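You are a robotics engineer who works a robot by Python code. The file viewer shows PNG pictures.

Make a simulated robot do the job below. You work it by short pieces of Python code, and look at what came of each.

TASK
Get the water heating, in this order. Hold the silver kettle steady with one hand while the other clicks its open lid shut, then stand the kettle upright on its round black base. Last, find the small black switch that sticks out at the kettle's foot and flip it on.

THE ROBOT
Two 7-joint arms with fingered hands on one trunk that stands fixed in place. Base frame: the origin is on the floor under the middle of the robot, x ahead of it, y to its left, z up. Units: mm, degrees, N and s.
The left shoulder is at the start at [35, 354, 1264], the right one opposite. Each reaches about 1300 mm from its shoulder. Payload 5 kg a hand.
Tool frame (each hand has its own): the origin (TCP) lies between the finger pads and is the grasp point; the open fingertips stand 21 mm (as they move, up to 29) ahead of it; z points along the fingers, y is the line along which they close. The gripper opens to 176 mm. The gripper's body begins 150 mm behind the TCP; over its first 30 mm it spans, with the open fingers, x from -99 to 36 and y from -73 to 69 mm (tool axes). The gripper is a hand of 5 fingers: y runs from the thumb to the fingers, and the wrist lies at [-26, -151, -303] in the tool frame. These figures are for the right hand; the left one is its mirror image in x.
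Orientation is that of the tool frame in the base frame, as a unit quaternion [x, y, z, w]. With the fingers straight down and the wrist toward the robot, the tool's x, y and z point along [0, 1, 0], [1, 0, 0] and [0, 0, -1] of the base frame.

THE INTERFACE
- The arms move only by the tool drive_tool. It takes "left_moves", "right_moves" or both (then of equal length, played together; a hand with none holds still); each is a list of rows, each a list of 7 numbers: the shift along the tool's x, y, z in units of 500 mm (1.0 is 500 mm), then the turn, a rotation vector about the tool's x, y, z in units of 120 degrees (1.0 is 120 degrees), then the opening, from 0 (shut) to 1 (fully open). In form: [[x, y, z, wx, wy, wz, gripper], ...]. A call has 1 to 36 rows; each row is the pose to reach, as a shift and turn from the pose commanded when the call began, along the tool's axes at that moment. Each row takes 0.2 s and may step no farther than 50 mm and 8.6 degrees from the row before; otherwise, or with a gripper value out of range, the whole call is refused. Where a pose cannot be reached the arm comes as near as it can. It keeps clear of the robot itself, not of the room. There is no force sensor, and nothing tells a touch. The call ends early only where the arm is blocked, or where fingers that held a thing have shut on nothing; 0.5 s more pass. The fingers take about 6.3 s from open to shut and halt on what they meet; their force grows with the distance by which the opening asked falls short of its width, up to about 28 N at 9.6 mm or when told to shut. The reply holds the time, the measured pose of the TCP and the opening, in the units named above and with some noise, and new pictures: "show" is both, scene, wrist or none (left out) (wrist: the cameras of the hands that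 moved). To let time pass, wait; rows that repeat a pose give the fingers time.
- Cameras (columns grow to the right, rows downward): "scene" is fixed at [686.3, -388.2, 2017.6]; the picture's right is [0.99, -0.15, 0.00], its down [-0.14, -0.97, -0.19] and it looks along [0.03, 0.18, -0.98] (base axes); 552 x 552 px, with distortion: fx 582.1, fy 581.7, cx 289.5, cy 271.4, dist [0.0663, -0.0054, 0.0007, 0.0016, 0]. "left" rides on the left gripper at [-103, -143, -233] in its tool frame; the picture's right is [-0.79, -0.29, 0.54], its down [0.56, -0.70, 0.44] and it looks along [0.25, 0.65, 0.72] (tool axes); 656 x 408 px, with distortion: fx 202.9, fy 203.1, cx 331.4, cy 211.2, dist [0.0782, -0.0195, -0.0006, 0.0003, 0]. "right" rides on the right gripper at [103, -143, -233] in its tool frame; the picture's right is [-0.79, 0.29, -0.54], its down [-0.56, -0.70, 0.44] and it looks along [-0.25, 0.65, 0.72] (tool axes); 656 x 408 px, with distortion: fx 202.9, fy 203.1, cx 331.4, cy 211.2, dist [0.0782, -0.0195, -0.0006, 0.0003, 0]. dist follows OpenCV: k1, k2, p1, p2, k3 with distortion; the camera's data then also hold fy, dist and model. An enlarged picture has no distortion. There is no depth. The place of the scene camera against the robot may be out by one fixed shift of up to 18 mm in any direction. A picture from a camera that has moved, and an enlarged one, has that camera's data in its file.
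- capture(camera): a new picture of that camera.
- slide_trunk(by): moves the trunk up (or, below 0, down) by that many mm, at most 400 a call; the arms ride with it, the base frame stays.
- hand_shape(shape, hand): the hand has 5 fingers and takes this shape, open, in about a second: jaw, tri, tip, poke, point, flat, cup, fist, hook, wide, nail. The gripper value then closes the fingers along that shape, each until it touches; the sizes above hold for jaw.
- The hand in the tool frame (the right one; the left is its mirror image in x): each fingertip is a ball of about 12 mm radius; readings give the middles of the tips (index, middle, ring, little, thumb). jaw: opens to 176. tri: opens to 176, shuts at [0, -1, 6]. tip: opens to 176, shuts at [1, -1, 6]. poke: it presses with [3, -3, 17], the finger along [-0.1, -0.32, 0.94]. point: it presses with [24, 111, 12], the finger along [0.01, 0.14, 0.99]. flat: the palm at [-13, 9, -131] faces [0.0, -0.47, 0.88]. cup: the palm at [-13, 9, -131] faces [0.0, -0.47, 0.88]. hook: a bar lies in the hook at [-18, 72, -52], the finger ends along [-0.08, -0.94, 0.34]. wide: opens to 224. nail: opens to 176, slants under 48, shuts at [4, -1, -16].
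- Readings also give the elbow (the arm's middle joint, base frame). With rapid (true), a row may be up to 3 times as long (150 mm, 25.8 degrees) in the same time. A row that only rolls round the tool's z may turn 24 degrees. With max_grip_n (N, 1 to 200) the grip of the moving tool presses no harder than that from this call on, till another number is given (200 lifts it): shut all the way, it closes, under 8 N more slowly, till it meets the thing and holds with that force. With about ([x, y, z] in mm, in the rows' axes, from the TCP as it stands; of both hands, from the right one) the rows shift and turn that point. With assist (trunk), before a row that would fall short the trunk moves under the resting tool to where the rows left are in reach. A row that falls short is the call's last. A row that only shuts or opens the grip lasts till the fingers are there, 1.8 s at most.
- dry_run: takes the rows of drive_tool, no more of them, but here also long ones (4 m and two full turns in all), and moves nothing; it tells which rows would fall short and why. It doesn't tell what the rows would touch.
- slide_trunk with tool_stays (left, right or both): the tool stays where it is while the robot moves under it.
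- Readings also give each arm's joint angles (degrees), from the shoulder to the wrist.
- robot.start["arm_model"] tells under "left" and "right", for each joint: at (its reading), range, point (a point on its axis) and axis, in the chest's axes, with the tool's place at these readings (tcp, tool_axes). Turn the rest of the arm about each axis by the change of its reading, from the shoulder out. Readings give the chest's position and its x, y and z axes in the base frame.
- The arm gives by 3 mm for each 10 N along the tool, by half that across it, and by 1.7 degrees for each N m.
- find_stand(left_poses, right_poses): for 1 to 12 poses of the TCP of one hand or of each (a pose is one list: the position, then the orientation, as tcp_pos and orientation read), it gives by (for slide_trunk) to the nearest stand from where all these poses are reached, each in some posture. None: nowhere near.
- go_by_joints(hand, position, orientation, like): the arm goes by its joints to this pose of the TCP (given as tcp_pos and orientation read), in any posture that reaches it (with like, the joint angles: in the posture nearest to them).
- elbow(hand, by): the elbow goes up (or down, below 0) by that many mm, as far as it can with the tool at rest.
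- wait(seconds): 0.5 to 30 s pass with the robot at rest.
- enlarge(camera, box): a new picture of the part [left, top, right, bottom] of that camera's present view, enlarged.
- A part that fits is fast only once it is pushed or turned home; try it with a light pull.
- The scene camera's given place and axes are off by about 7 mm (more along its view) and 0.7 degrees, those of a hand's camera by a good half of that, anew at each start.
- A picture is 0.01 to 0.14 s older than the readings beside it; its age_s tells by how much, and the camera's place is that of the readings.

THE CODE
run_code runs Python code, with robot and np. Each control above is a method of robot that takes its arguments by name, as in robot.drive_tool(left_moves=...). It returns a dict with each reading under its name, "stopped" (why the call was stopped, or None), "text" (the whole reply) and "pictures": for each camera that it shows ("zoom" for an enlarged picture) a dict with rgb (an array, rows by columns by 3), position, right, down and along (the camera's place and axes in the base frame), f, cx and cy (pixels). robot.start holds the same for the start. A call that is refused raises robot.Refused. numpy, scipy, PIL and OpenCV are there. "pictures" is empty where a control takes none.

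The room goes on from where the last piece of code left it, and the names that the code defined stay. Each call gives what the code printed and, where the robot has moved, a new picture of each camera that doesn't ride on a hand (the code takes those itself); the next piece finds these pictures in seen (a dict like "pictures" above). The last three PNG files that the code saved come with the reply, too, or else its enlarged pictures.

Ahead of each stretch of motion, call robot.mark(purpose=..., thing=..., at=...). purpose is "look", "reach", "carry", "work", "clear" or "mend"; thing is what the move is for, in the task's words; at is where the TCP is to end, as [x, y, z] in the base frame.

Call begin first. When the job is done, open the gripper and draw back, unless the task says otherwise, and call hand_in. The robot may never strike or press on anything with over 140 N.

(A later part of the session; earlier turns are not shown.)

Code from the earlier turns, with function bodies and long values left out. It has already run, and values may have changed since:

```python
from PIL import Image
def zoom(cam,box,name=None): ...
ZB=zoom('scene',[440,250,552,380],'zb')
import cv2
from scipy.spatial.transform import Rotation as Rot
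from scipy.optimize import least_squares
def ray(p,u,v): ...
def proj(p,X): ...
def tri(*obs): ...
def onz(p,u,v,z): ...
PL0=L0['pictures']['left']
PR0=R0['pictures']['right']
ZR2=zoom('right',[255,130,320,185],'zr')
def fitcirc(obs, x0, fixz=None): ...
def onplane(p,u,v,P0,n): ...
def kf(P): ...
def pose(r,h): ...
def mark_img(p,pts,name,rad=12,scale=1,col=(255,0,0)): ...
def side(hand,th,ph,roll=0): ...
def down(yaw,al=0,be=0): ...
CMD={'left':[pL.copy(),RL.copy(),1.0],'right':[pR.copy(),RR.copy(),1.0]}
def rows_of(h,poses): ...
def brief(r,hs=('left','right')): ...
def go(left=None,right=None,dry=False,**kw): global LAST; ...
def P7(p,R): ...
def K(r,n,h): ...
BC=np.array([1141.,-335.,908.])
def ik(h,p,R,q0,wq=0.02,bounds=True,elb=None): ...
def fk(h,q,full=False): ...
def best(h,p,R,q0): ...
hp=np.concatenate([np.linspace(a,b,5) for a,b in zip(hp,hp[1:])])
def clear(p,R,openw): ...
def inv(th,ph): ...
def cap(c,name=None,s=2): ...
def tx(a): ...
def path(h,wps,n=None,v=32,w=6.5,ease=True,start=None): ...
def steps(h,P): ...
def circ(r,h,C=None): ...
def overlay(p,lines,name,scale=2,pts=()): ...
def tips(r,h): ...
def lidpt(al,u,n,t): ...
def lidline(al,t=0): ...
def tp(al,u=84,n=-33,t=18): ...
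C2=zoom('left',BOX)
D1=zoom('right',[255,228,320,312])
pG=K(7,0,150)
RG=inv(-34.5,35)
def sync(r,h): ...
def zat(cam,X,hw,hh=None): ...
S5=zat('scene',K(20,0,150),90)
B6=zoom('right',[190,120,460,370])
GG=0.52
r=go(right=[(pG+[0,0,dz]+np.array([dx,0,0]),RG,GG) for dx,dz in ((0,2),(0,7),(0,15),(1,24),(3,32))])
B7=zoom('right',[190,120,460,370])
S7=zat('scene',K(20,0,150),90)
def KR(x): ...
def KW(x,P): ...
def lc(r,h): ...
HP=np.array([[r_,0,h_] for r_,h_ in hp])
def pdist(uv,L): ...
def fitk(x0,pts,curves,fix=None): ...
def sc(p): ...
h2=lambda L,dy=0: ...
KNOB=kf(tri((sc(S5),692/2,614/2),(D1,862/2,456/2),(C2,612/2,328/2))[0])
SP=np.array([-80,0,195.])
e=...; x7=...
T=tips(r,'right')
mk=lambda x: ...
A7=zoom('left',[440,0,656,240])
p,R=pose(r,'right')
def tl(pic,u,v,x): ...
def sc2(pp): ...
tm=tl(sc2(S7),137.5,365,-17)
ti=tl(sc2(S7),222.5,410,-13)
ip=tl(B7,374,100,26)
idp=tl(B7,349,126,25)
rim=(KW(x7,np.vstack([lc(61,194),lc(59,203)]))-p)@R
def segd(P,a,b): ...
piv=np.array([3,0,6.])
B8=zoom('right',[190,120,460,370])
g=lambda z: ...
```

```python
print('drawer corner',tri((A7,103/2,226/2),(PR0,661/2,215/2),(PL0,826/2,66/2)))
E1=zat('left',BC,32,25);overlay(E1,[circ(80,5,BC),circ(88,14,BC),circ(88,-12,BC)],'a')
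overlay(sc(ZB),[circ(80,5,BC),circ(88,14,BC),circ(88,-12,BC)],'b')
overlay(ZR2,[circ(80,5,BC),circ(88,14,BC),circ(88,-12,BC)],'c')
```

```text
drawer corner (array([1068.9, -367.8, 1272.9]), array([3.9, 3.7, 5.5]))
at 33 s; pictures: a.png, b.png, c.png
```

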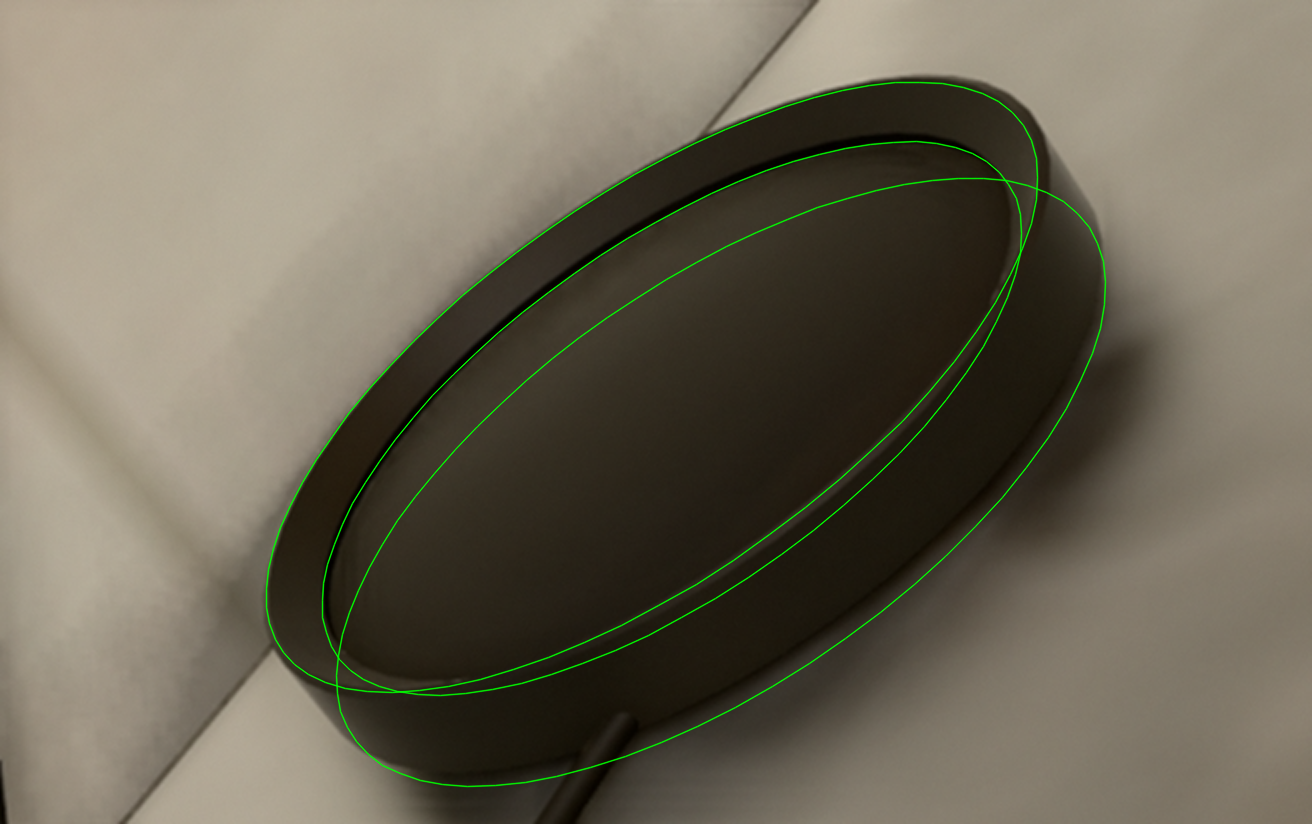

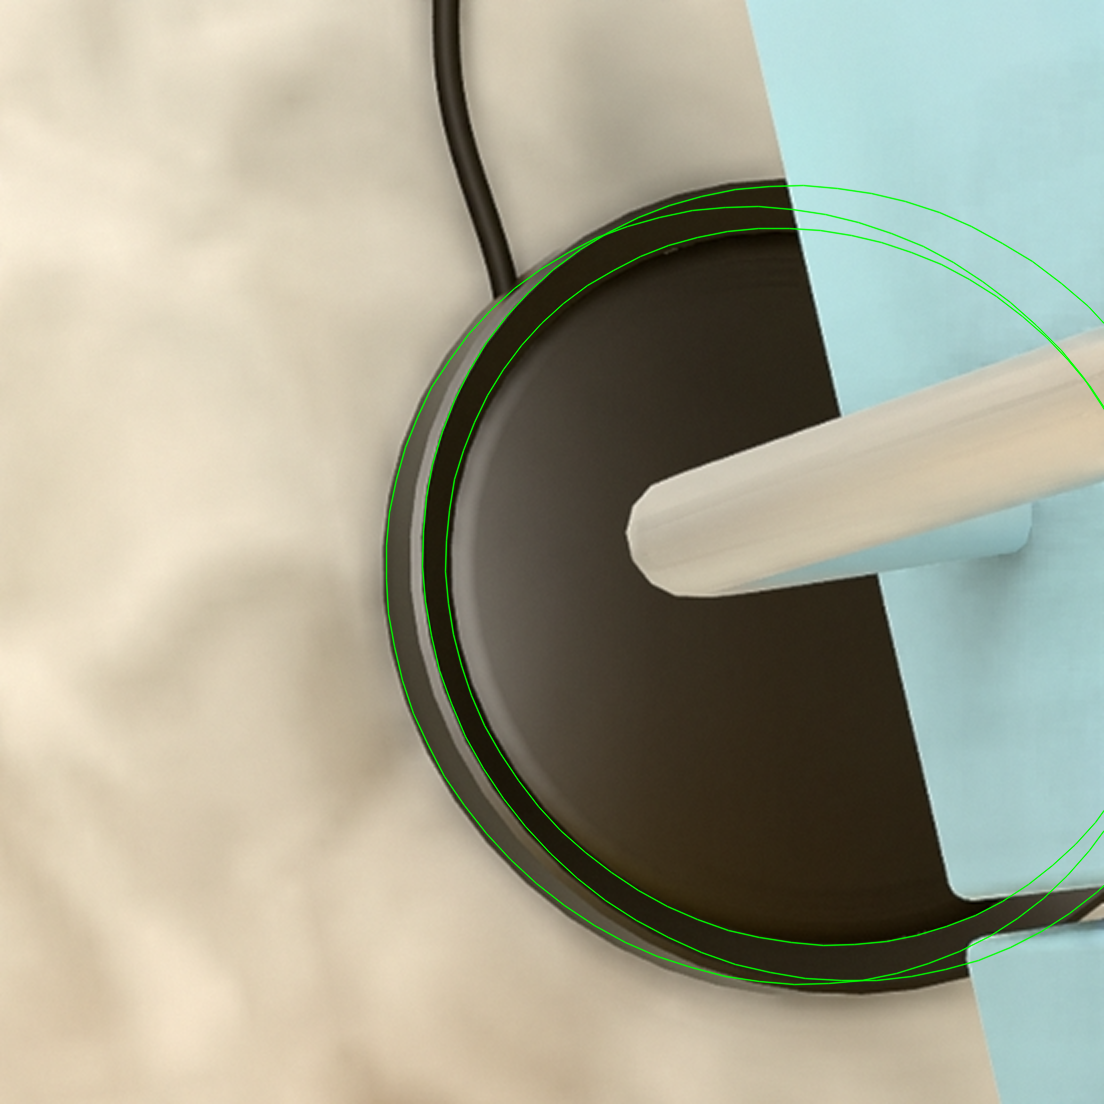

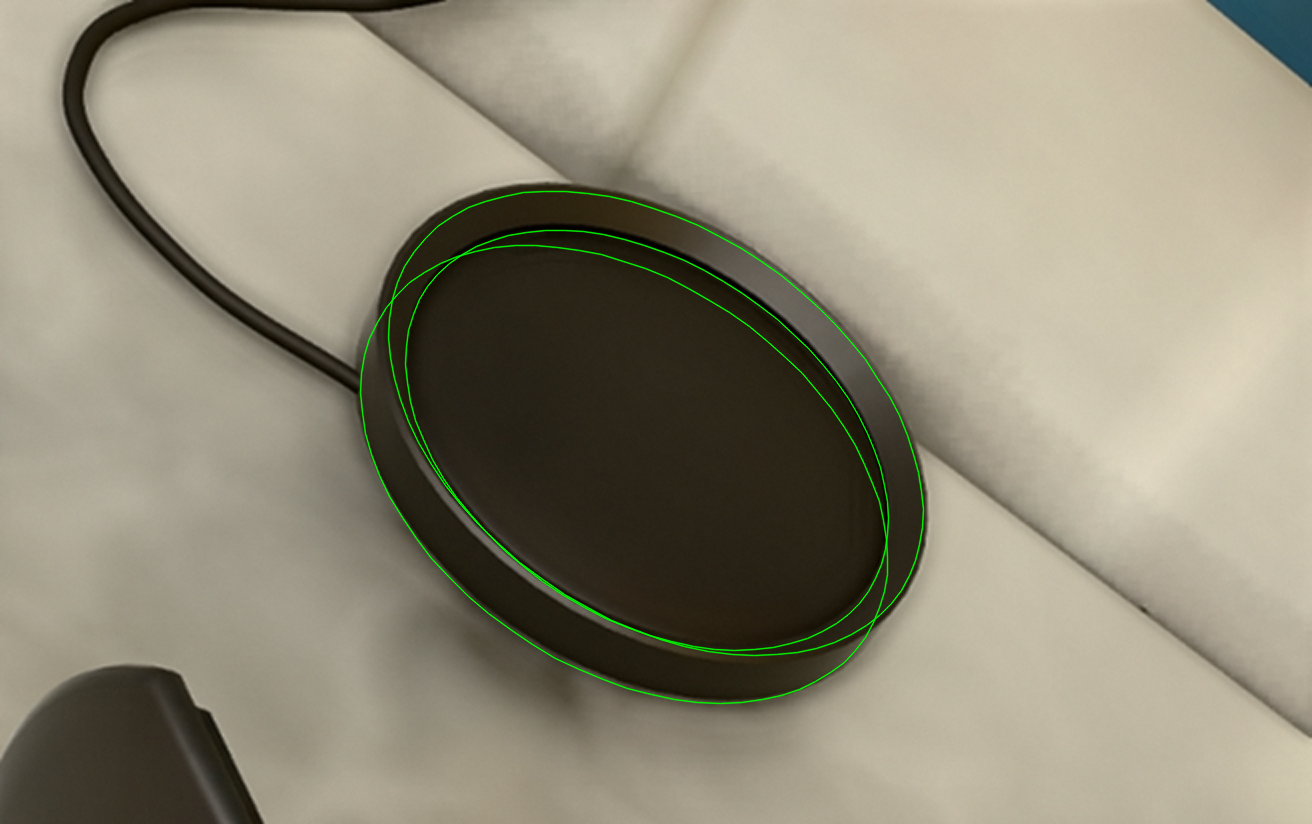

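```python
BC=np.array([1141.,-335.,913.5])
Rz=lambda a:Rot.from_euler('z',a,degrees=True).as_matrix()
pc,Rc,_=CMD['right']
F=KW(x7,lc(79,0));low=F[F[:,2].argmin()]
dyaw=36
cen=Rz(dyaw)@(x7[:3]-pc)
pH=np.array([BC[0]-3,BC[1],0])-cen;pH[2]=pc[2]+(938-low[2])
print(pH,cen)
n=26;mj=lambda s:np.clip(s,0,1)**3*(10-15*np.clip(s,0,1)+6*np.clip(s,0,1)**2)
rp=[]
for i in range(1,n+1):
    s=mj(i/n);q=pc+(pH-pc)*s;q[2]=pc[2]+(pH[2]-pc[2])*mj((i+1)/10)
    rp.append((q,Rz(dyaw*s)@Rc,GG))
print(steps('right',rp));d=go(right=rp,dry=True)
if 'every row is in reach' in d['text']:
    r=go(right=rp)
    B9=zoom('right',[190,120,460,370]);A9=zat('left',BC+[-20,0,100],95,75);S9=zoom('scene',[420,230,552,400])
    Image.fromarray(np.vstack([B7['rgb'],B9['rgb']])).resize((1312,1648),Image.LANCZOS).save('a.png')
    overlay(A9,[],'b');overlay(S9,[],'c')
```

```text
[1094.9 -335.8 1113.7] [  43.1    0.8 -153.3]
(26, np.float64(25.66439023846264), np.float64(2.5859307878144815))
every row is in reach
right fingertips at the last pose, as now bent (base frame): [[1092.0, -260.0, 1098.0], [1109.0, -264.0, 1124.0], [1121.0, -266.0, 1151.0], [1119.0, -262.0, 1185.0], [1100.0, -405.0, 1106.0]]
t 39.5 stopped None
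left [ 861.7  -46.3 1060.2] err [1.7 3.7 0.2] rot err [0.1 0.1 0.2] open 67.5 q [101.2, 28.6, -97.4, 104.5, 40.1, -44.6, 67.1] elbow [484.5, 561.3, 1321.8]
   tips [[-10.8, 47.4, 7.1], [19.8, 48.2, 7.2], [48.0, 48.7, 0.6], [74.5, 52.1, -21.3], [0.7, -48.3, 4.9]]
right [1094.4 -336.  1111. ] err [-0.5 -0.2 -2.7] rot err [-0.2  0.2  0.1] open 114.4 q [83.5, 41.1, -64.6, 70.7, 98.7, -45.4, -92.1] elbow [430.5, -655.8, 1208.2]
   tips [[10.8, 74.4, 6.5], [-17.8, 72.8, 6.5], [-47.0, 69.5, -0.5], [-74.9, 73.9, -20.6], [1.1, -66.9, 6.1]]
at 40 s; pictures: scene, a.png, b.png, c.png
```

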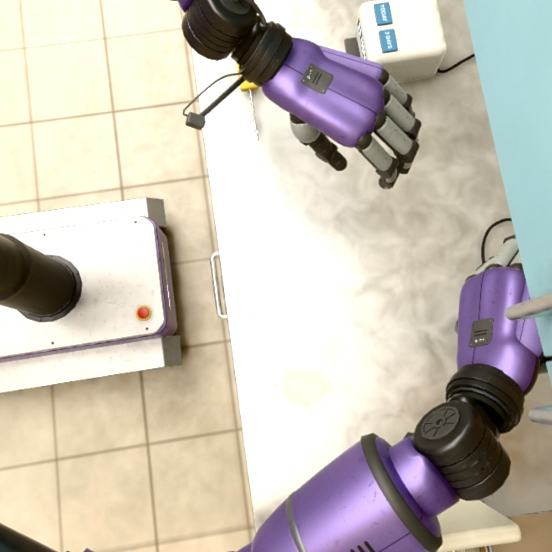

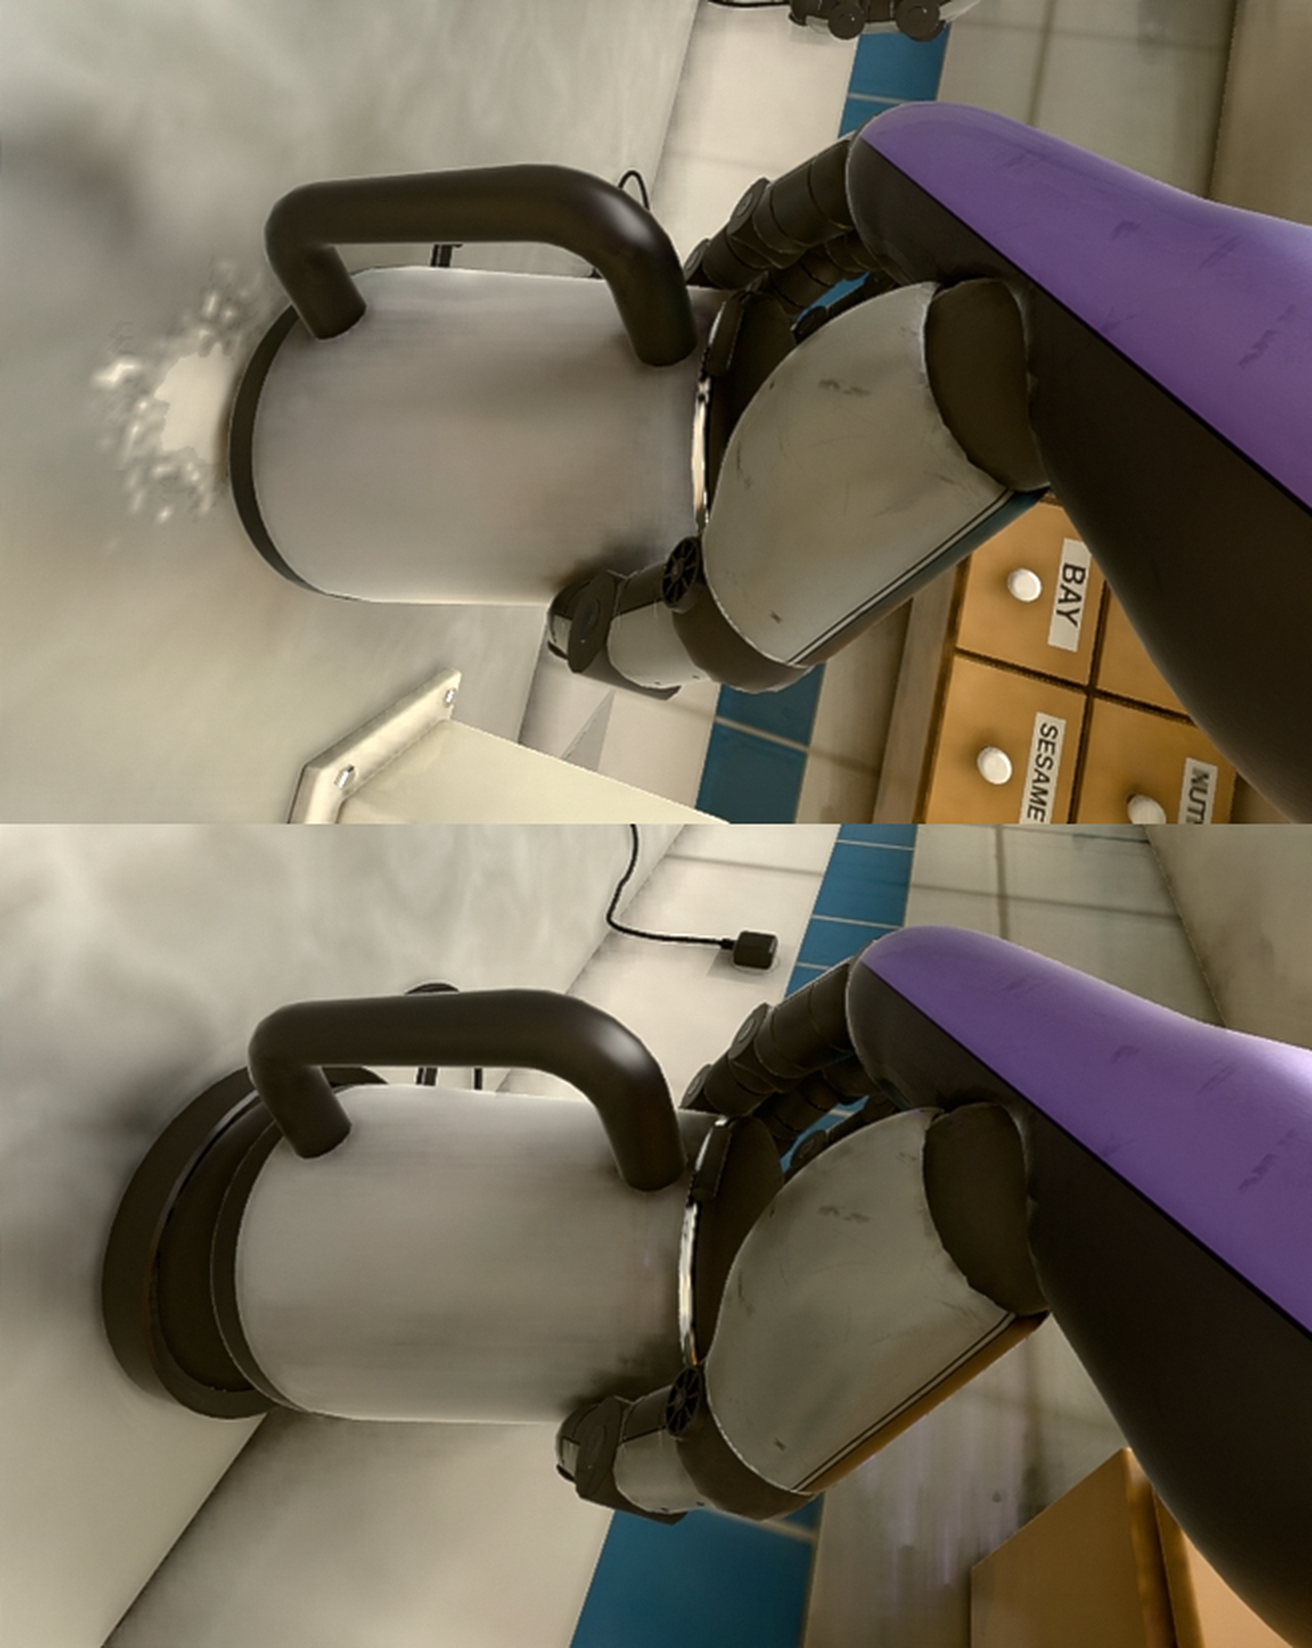

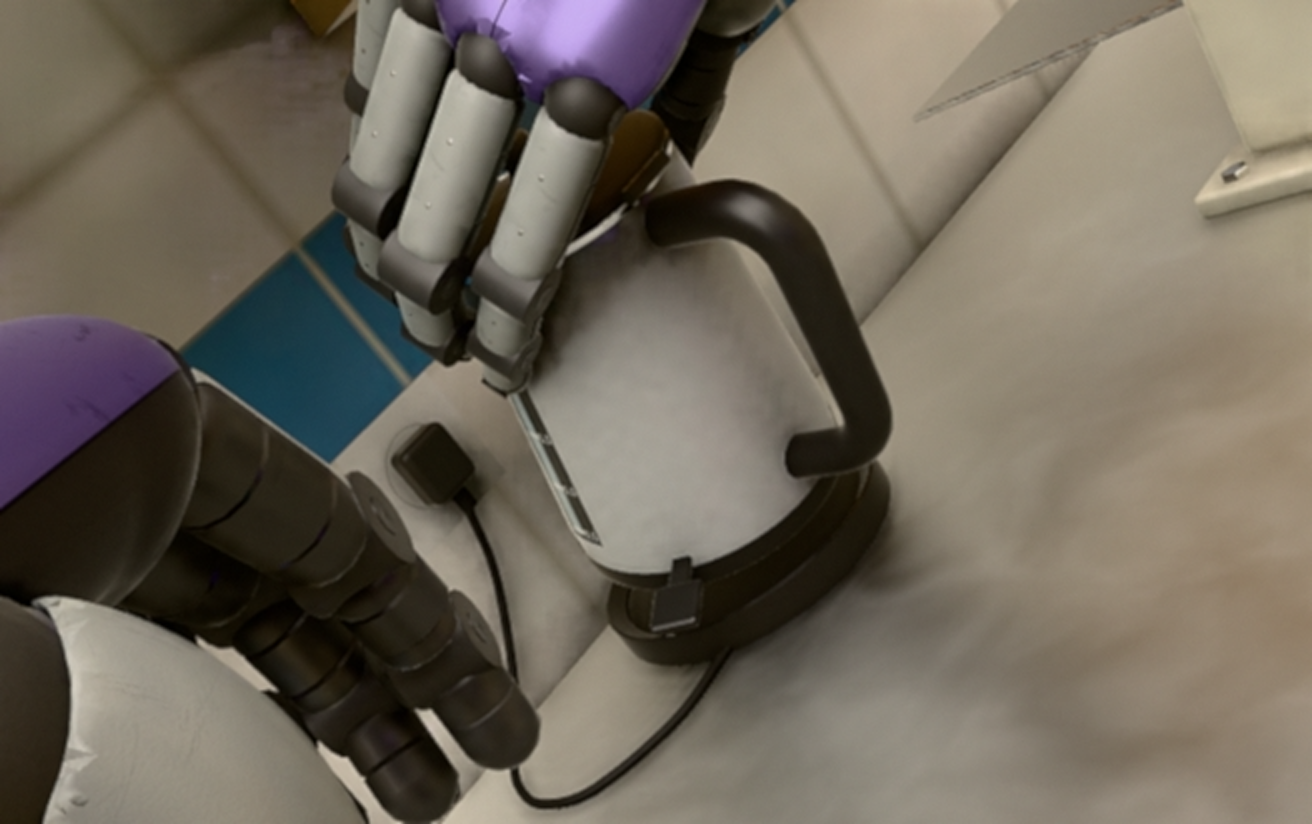

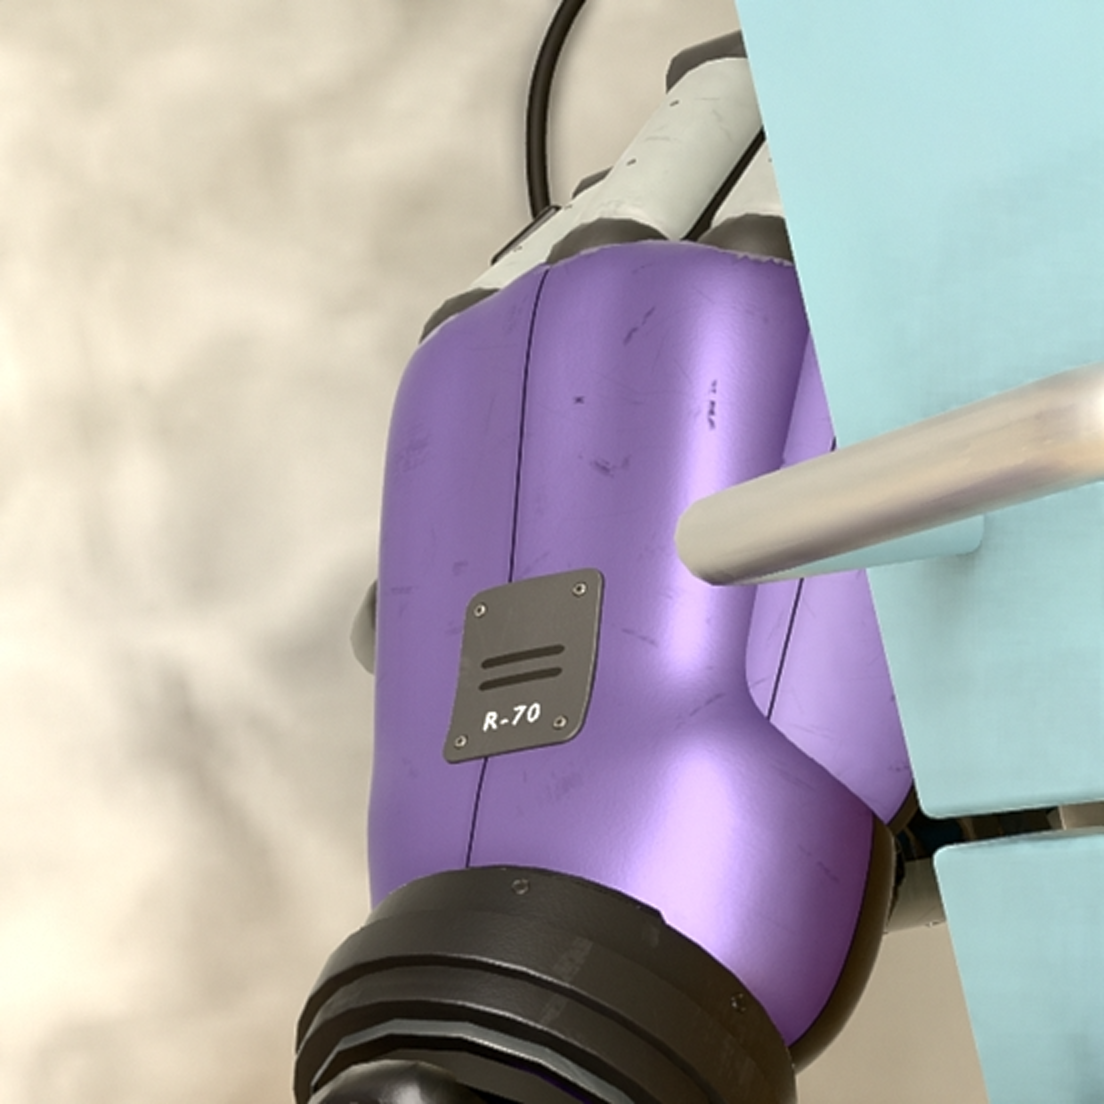

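```python
def bright(p,gam=0.55):
    q=dict(p);q['rgb']=(255*(p['rgb']/255.)**gam).astype(np.uint8);return q
x9,e=fitk([1138,-335,955,182,15,2],[],
 [(B9,lc(79,0),h2([(211,1270),(222,1200),(250,1150),(220,1335),(255,1388)],824)),
  (B9,lc(61,194),h2([(690,1230),(686,1280),(688,1330)],824)),
  (B9,HP,h2([(400,1028),(480,1028),(550,1028),(642,1140),(310,1112)],824)),
  (A9,lc(79,0),h2([(615,582),(645,588),(720,575),(775,550),(820,505)])),
  (A9,HP,h2([(720,210),(825,310),(850,380),(815,453)]))])
print(x9,e,'lowest',KW(x9,lc(79,0))[:,2].min())
B9z=zoom('right',[185,180,300,320]);A9z=zat('left',BC+[-10,0,20],36,28)
bs=[circ(80,0,BC),circ(89,9,BC),circ(88,-16,BC)]
overlay(bright(B9z),mk(x9)[:1]+bs,'a');overlay(bright(A9z),mk(x9)[:1]+bs,'b')
print((tips(r,'right')-x9[:3])@KR(x9))
```

```text
[1137.  -340.2  952.5  180.7   15.2    3.2] 1.710224898607885 lowest 931.3775318948403
[[  4.9 -70.4 156.5]
 [-17.1 -68.1 174.6]
 [-35.2 -63.7 198.4]
 [-43.9 -66.3 231.9]
 [ -4.5  70.9 154.9]]
at 40 s; pictures: a.png, b.png
```

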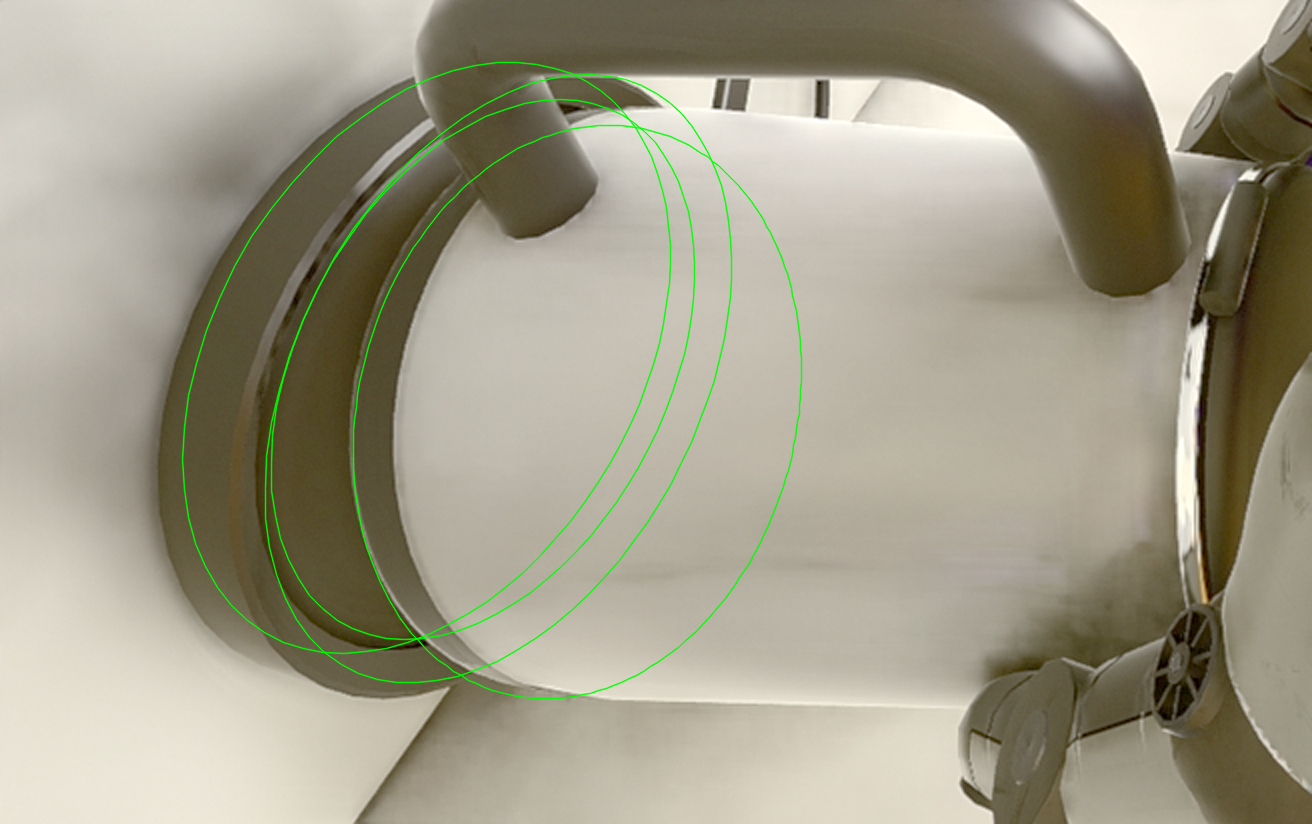

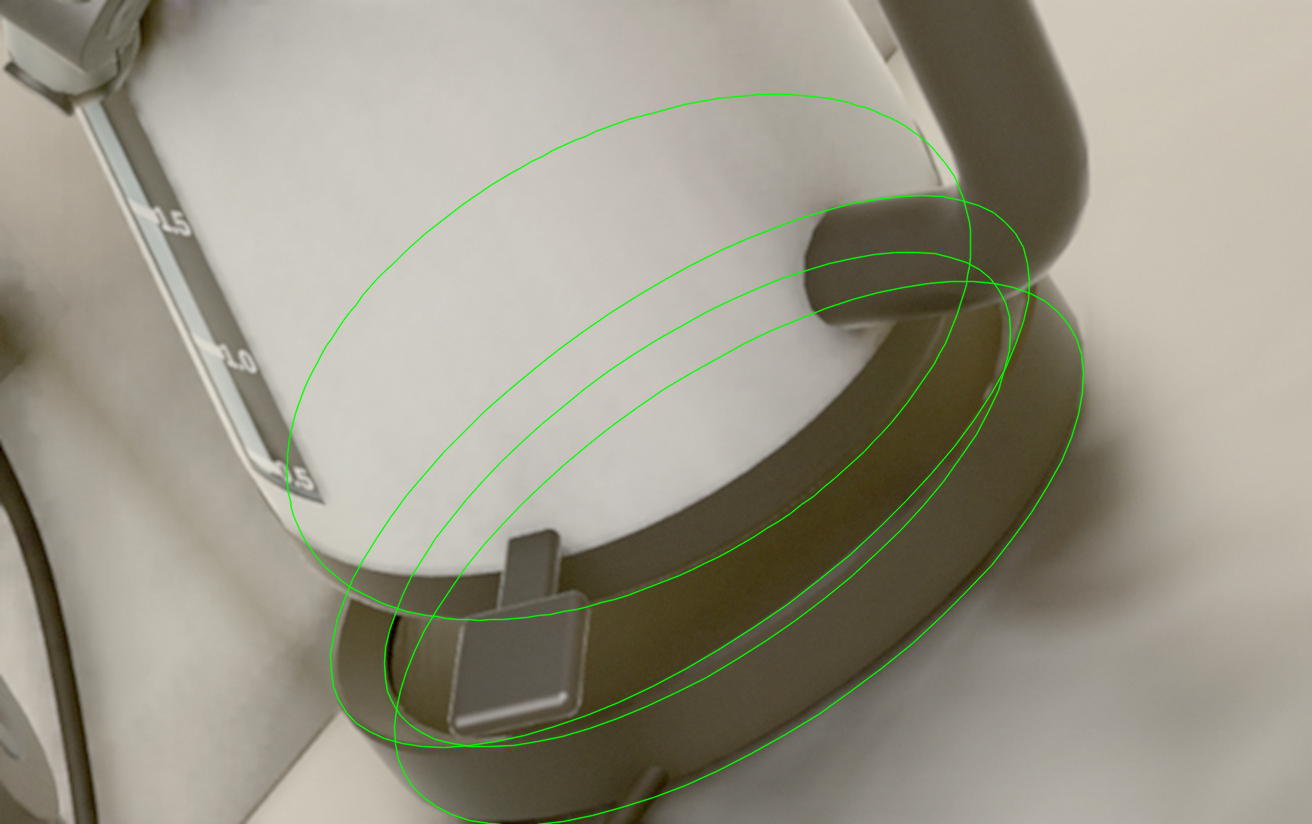

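```python
def rotcam(p,w):
    M=Rot.from_rotvec(np.radians(w[0])*np.array(p['right'])+np.radians(w[1])*np.array(p['down'])).as_matrix()
    q=dict(p)
    for k in ('right','down','along'): q[k]=M@np.array(p[k])
    return q
bRb=h2([(158,470),(175,350),(225,240),(300,145),(400,82),(170,570),(215,640)])
bRt=h2([(245,460),(268,350),(330,230),(400,145),(300,672),(360,696),(430,692),(620,80),(655,102)])
bLb=h2([(1082,380),(1050,480),(970,592),(860,690),(740,763),(600,815),(440,805)])
bLt=h2([(332,660),(345,715),(420,745),(560,733),(720,668),(860,563),(970,440),(1025,335)])
def fitbase(obs):
    def res(x):
        r=[]
        for p,rad,h,uvs in obs:
            X=circ(rad+x[3],h,x[:3]);s=((x[:3]-p['position'])@p['along'])/p['f'];Q=proj(p,X)
            r+=[pdist(np.array(uv),Q)*s for uv in uvs]
        return np.array(r)
    s=least_squares(res,[*BC,0]);return s.x,np.sqrt(np.mean(s.fun**2))
oR=[(B9z,88,-16,bRb),(B9z,89,9,bRt)];oL=[(A9z,88,-16,bLb),(A9z,89,9,bLt)]
print(fitbase(oR+oL))
def align(obs,C):
    def res(w):
        r=[]
        for p,rad,h,uvs in obs:
            Q=proj(rotcam(p,w),circ(rad,h,C));r+=[pdist(np.array(uv),Q)*((C-p['position'])@p['along'])/p['f'] for uv in uvs]
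        return np.array(r)
    s=least_squares(res,[0,0.]);return s.x,np.sqrt(np.mean(s.fun**2))
for C in (BC,fitbase(oR+oL)[0][:3]):
    wR,e1=align(oR,C);wL,e2=align(oL,C);print(C,wR*10,e1,wL*10,e2)
    x9,e=fitk(x9,[],
     [(rotcam(B9z,wR),lc(79,0),h2([(350,450),(365,330),(405,240),(460,180),(360,550),(400,625),(460,678)])),
      (rotcam(B9z,wR),lc(79.5,12),h2([(393,450),(405,335),(440,250),(405,550),(445,630),(500,678),(620,108)])),
      (rotcam(B9,wR),lc(61,194),h2([(690,1230),(686,1280),(688,1330)],824)),
      (rotcam(B9,wR),HP,h2([(400,1028),(480,1028),(550,1028),(642,1140),(310,1112)],824)),
      (rotcam(A9z,wL),lc(79,0),h2([(350,597),(400,615),(450,621),(620,597),(740,538),(860,440),(935,330)])),
      (rotcam(A9z,wL),lc(79.5,12),h2([(300,535),(350,566),(440,577),(600,545),(720,490),(820,412),(885,340)])),
      (rotcam(A9,wL),HP,h2([(720,210),(825,310),(850,380),(815,453)]))])
    F=KW(x9,lc(79,0));low=F[F[:,2].argmin()]
    print(x9,e,'rel',x9[:3]-C,'low',low-C)
```

```text
(array([1142. , -338.2,  911.4,    2.3]), np.float64(1.4709557857754476))
[1141.  -335.   913.5] [2.9 8. ] 1.5857181146687092 [ 1.1 -0.8] 1.0999382797798243
[1135.8 -336.   957.1  181.2   15.5    2.2] 1.7330302510882996 rel [-5.2 -1.  43.6] low [-80.7   8.4  22.3]
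[1142.  -338.2  911.4] [-0.7  3.9] 1.7177068658395327 [1.8 1.1] 1.0320844661044
[1135.9 -339.   955.7  181.2   15.4    2.5] 1.6297596672640924 rel [-6.1 -0.9 44.3] low [-81.6   8.6  23.1]
at 40 s; pictures: none, as the robot has not moved
```

```python
p,R=pose(r,'right');pc,Rc,_=CMD['right']
Cb=C.copy()
pivl=np.array([-4,0,156.]);piv=KW(x9,pivl)[0]
lowl=(low-x9[:3])@KR(x9)
edge=Cb+Rz(x9[3])@lowl
def pivot_at(s):
    x=x9.copy();x[4]*=s;x[5]*=s
    return edge+KR(x)@(pivl-lowl)
W=[(pc+pivot_at(s)-piv+np.array([dx,0,dz]),Rc,GG) for s,dx,dz in ((1,1,8),(.95,1,0),(.75,0,-1),(.5,0,-1.5),(.25,0,-2),(0,0,-4))]
for w_ in W: print(w_[0])
robot.mark(purpose='carry',thing='silver kettle onto its round black base',at=list(map(float,W[-1][0])))
rp=path('right',W,v=7);print(steps('right',rp))
r=go(right=rp)
B10=zoom('right',[190,120,460,370]);A10=zat('left',BC+[-20,0,100],95,75);A10z=zat('left',BC+[-10,0,20],36,28)
xb=np.array([*BC,181,0,0])
overlay(bright(B10),mk(xb),'a');overlay(A10,mk(xb),'b');overlay(bright(A10z),[],'c')
```

```text
[1099.1 -335.  1098.6]
[1101.4 -335.3 1090.1]
[1109.7 -336.5 1086.6]
[1121.  -337.9 1082.4]
[1132.  -339.4 1077.3]
[1142.7 -340.9 1070.1]
(12, np.float64(6.87005649928478), np.float64(0.0))
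t 42.3 stopped None
left [ 859.7  -46.4 1061.5] err [-0.3  3.6  1.5] rot err [ 0.1 -0.   0.3] open 67.5 q [101.1, 28.6, -97.4, 104.5, 40.0, -44.5, 67.1] elbow [484.5, 561.3, 1321.8]
   tips [[-10.8, 47.4, 7.1], [19.8, 48.2, 7.2], [48.0, 48.7, 0.6], [74.5, 52.1, -21.3], [0.7, -48.3, 4.9]]
right [1140.6 -341.2 1075.6] err [-2.1 -0.3  5.5] rot err [1.2 0.3 0. ] open 114.4 q [81.7, 35.3, -62.1, 58.8, 103.0, -45.9, -102.2] elbow [456.6, -617.7, 1191.5]
   tips [[8.6, 74.2, 7.8], [-17.6, 71.9, 8.8], [-47.0, 69.5, -0.5], [-74.9, 73.9, -20.6], [-1.1, -66.7, 5.2]]
at 42 s; pictures: scene, a.png, b.png, c.png
```

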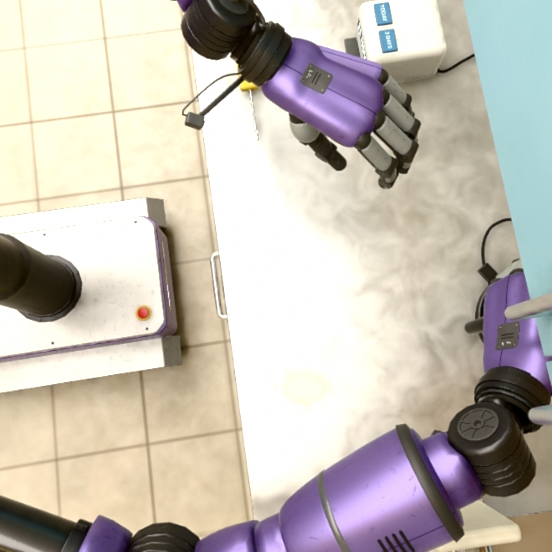

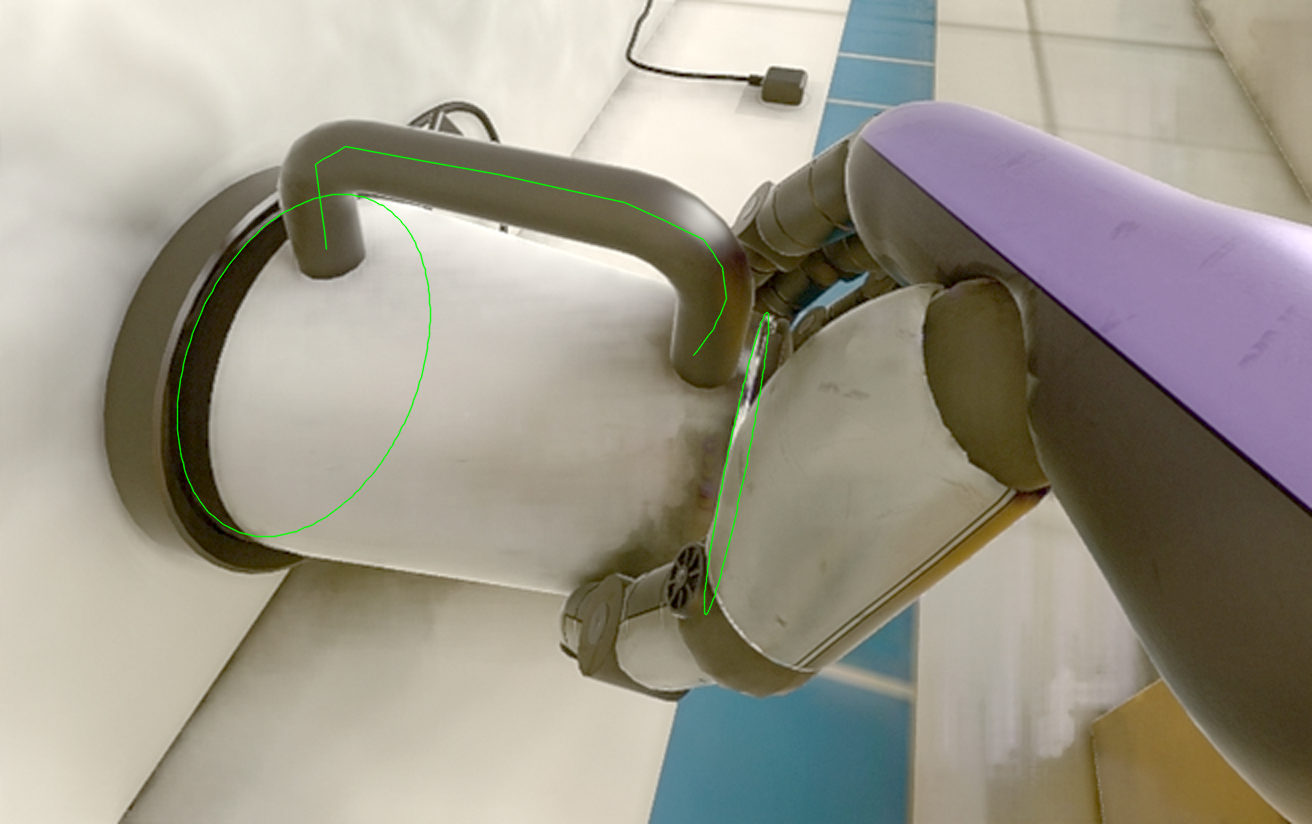

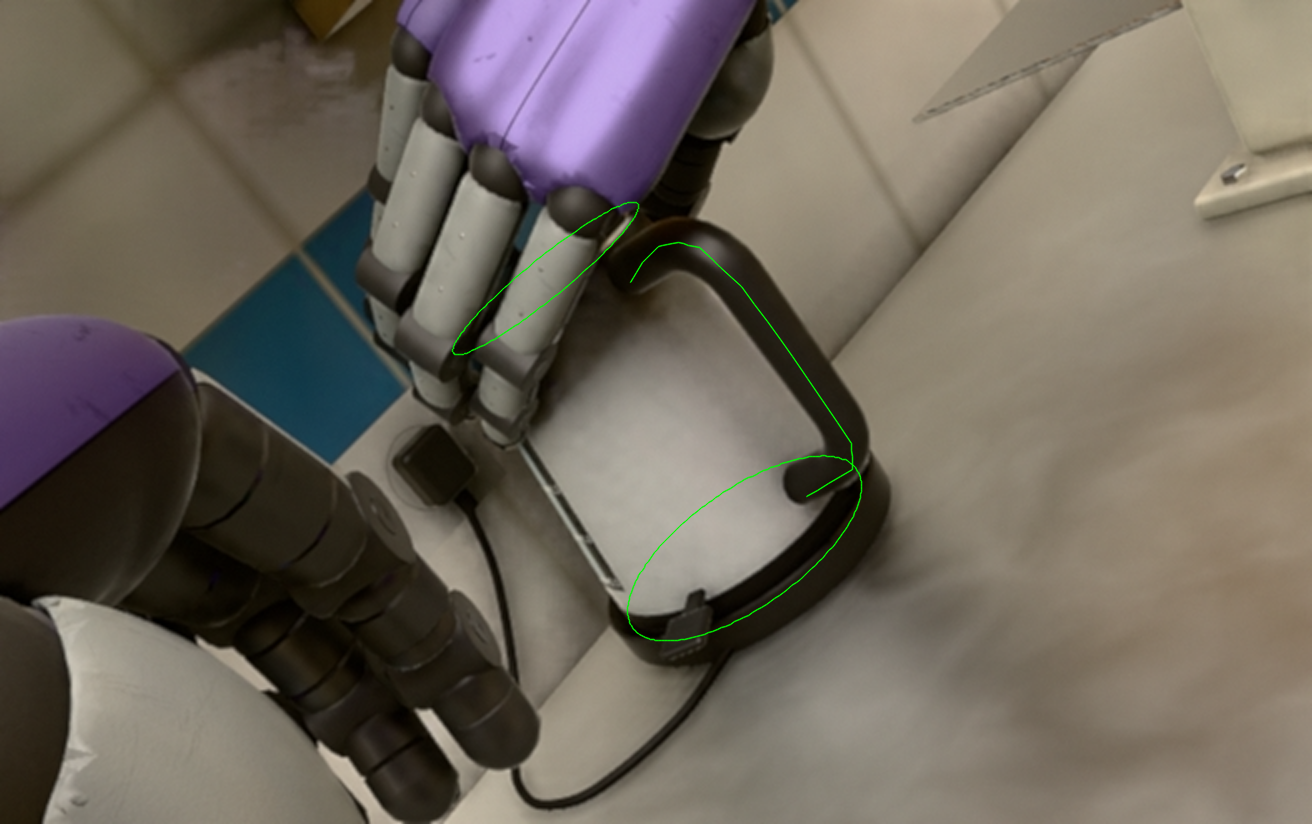

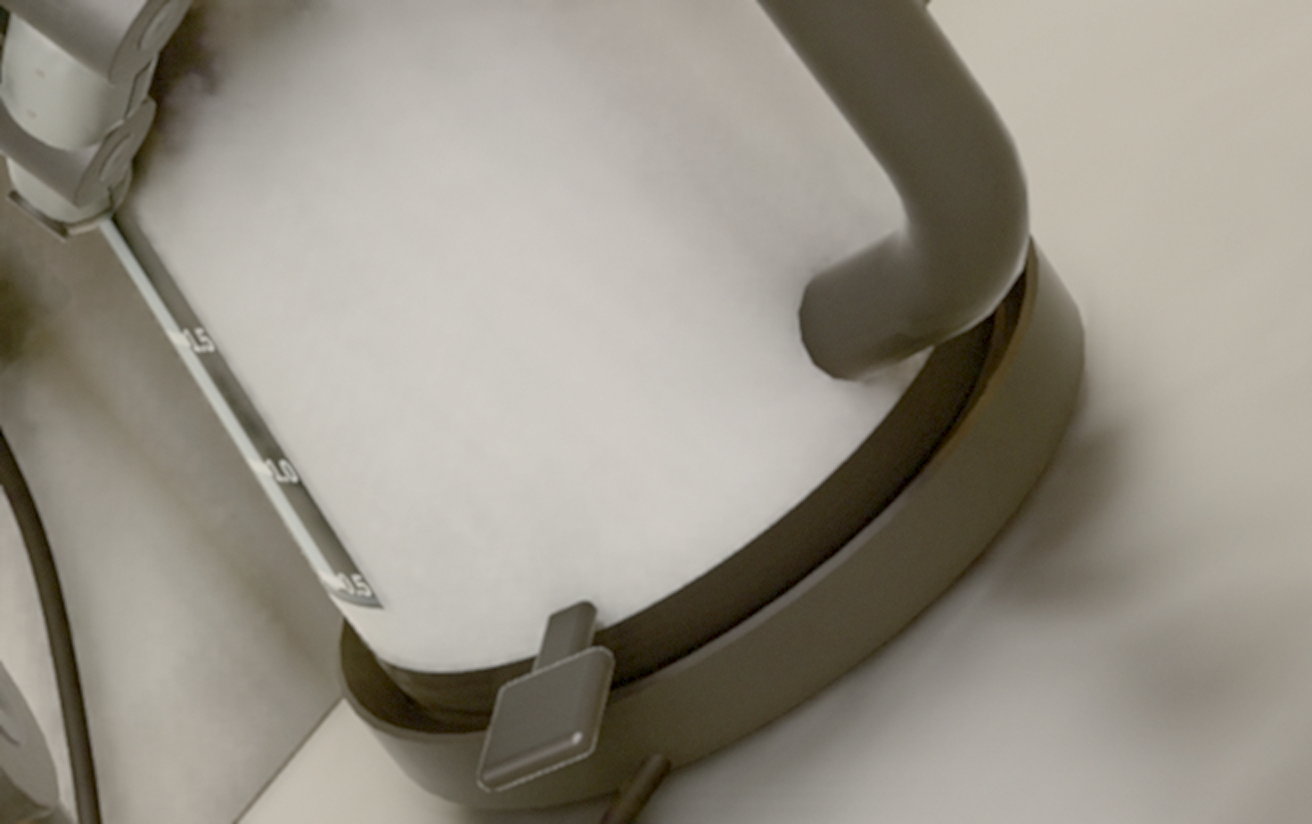

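```python
oR=[(B10,88,-16,h2([(104,415),(115,335),(150,260),(205,200),(270,168),(115,490),(145,535)])),(B10,89,9,h2([(162,420),(175,335),(215,260),(270,207),(200,558),(250,573),(290,567)]))]
oL=[(A10z,88,-16,bLb),(A10z,89,9,h2([(340,660),(350,702),(420,736),(660,680),(780,605),(900,495),(990,385),(1035,290)]))]
C=Cb
wR,e1=align(oR,C);wL,e2=align(oL,C);print(wR,e1,wL,e2)
x10,e=fitk([*C,181,0,0],[],
 [(rotcam(B10,wR),lc(79.5,12),h2([(209,420),(220,340),(250,280),(282,243),(215,480),(240,527)])),
  (rotcam(B10,wR),lc(61,194),h2([(762,350),(748,400)])),
  (rotcam(B10,wR),HP,h2([(420,165),(520,183),(610,205),(712,320),(325,235)])),
  (rotcam(A10z,wL),lc(79.5,12),h2([(385,662),(440,672),(510,662),(640,608),(750,540),(850,450),(925,360)])),
  (rotcam(A10,wL),HP,h2([(670,248),(755,310),(815,400)]))])
print(x10,e,x10[:3]-C)
```

```text
[-0.1  0.3] 1.5571365861892186 [0.1 0.1] 1.010012561832611
[1145.6 -336.7  919.5  179.6    1.8   -1.2] 2.0361009679027466 [3.6 1.5 8.1]
at 42 s; pictures: none, as the robot has not moved
```

```python
robot.mark(purpose='clear',thing='silver kettle',at=[860.,-430.,1200.])
pc,Rc,_=CMD['right']
r=go(right=[(pc+[0,0,3],Rc,0.72),(pc+[0,0,3],Rc,0.97)])
B11=zoom('right',[190,120,460,370]);A11=zat('left',BC+[-20,0,100],95,75);A11z=zat('left',BC+[-10,0,20],36,28)
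overlay(bright(B11),[],'a');overlay(A11,[],'b');overlay(bright(A11z),[],'c')
```

```text
t 44.6 stopped None
left [ 860.1  -46.3 1061.4] err [0.1 3.7 1.4] rot err [ 0.1 -0.   0.3] open 67.5 q [101.1, 28.6, -97.4, 104.5, 40.1, -44.6, 67.1] elbow [484.5, 561.3, 1321.8]
   tips [[-10.8, 47.4, 7.1], [19.8, 48.2, 7.2], [48.0, 48.7, 0.6], [74.5, 52.1, -21.3], [0.7, -48.3, 4.9]]
right [1142.6 -343.9 1071.1] err [-0.1 -3.  -2. ] rot err [0.1 0.2 0.1] open 168.7 q [81.8, 35.0, -62.4, 58.4, 102.3, -46.0, -102.8] elbow [457.2, -615.8, 1197.1]
   tips [[10.7, 95.9, 7.6], [-19.9, 98.1, 7.1], [-48.1, 98.9, 0.9], [-75.0, 96.5, -30.6], [-0.6, -98.5, 4.1]]
at 45 s; pictures: scene, a.png, b.png, c.png
```

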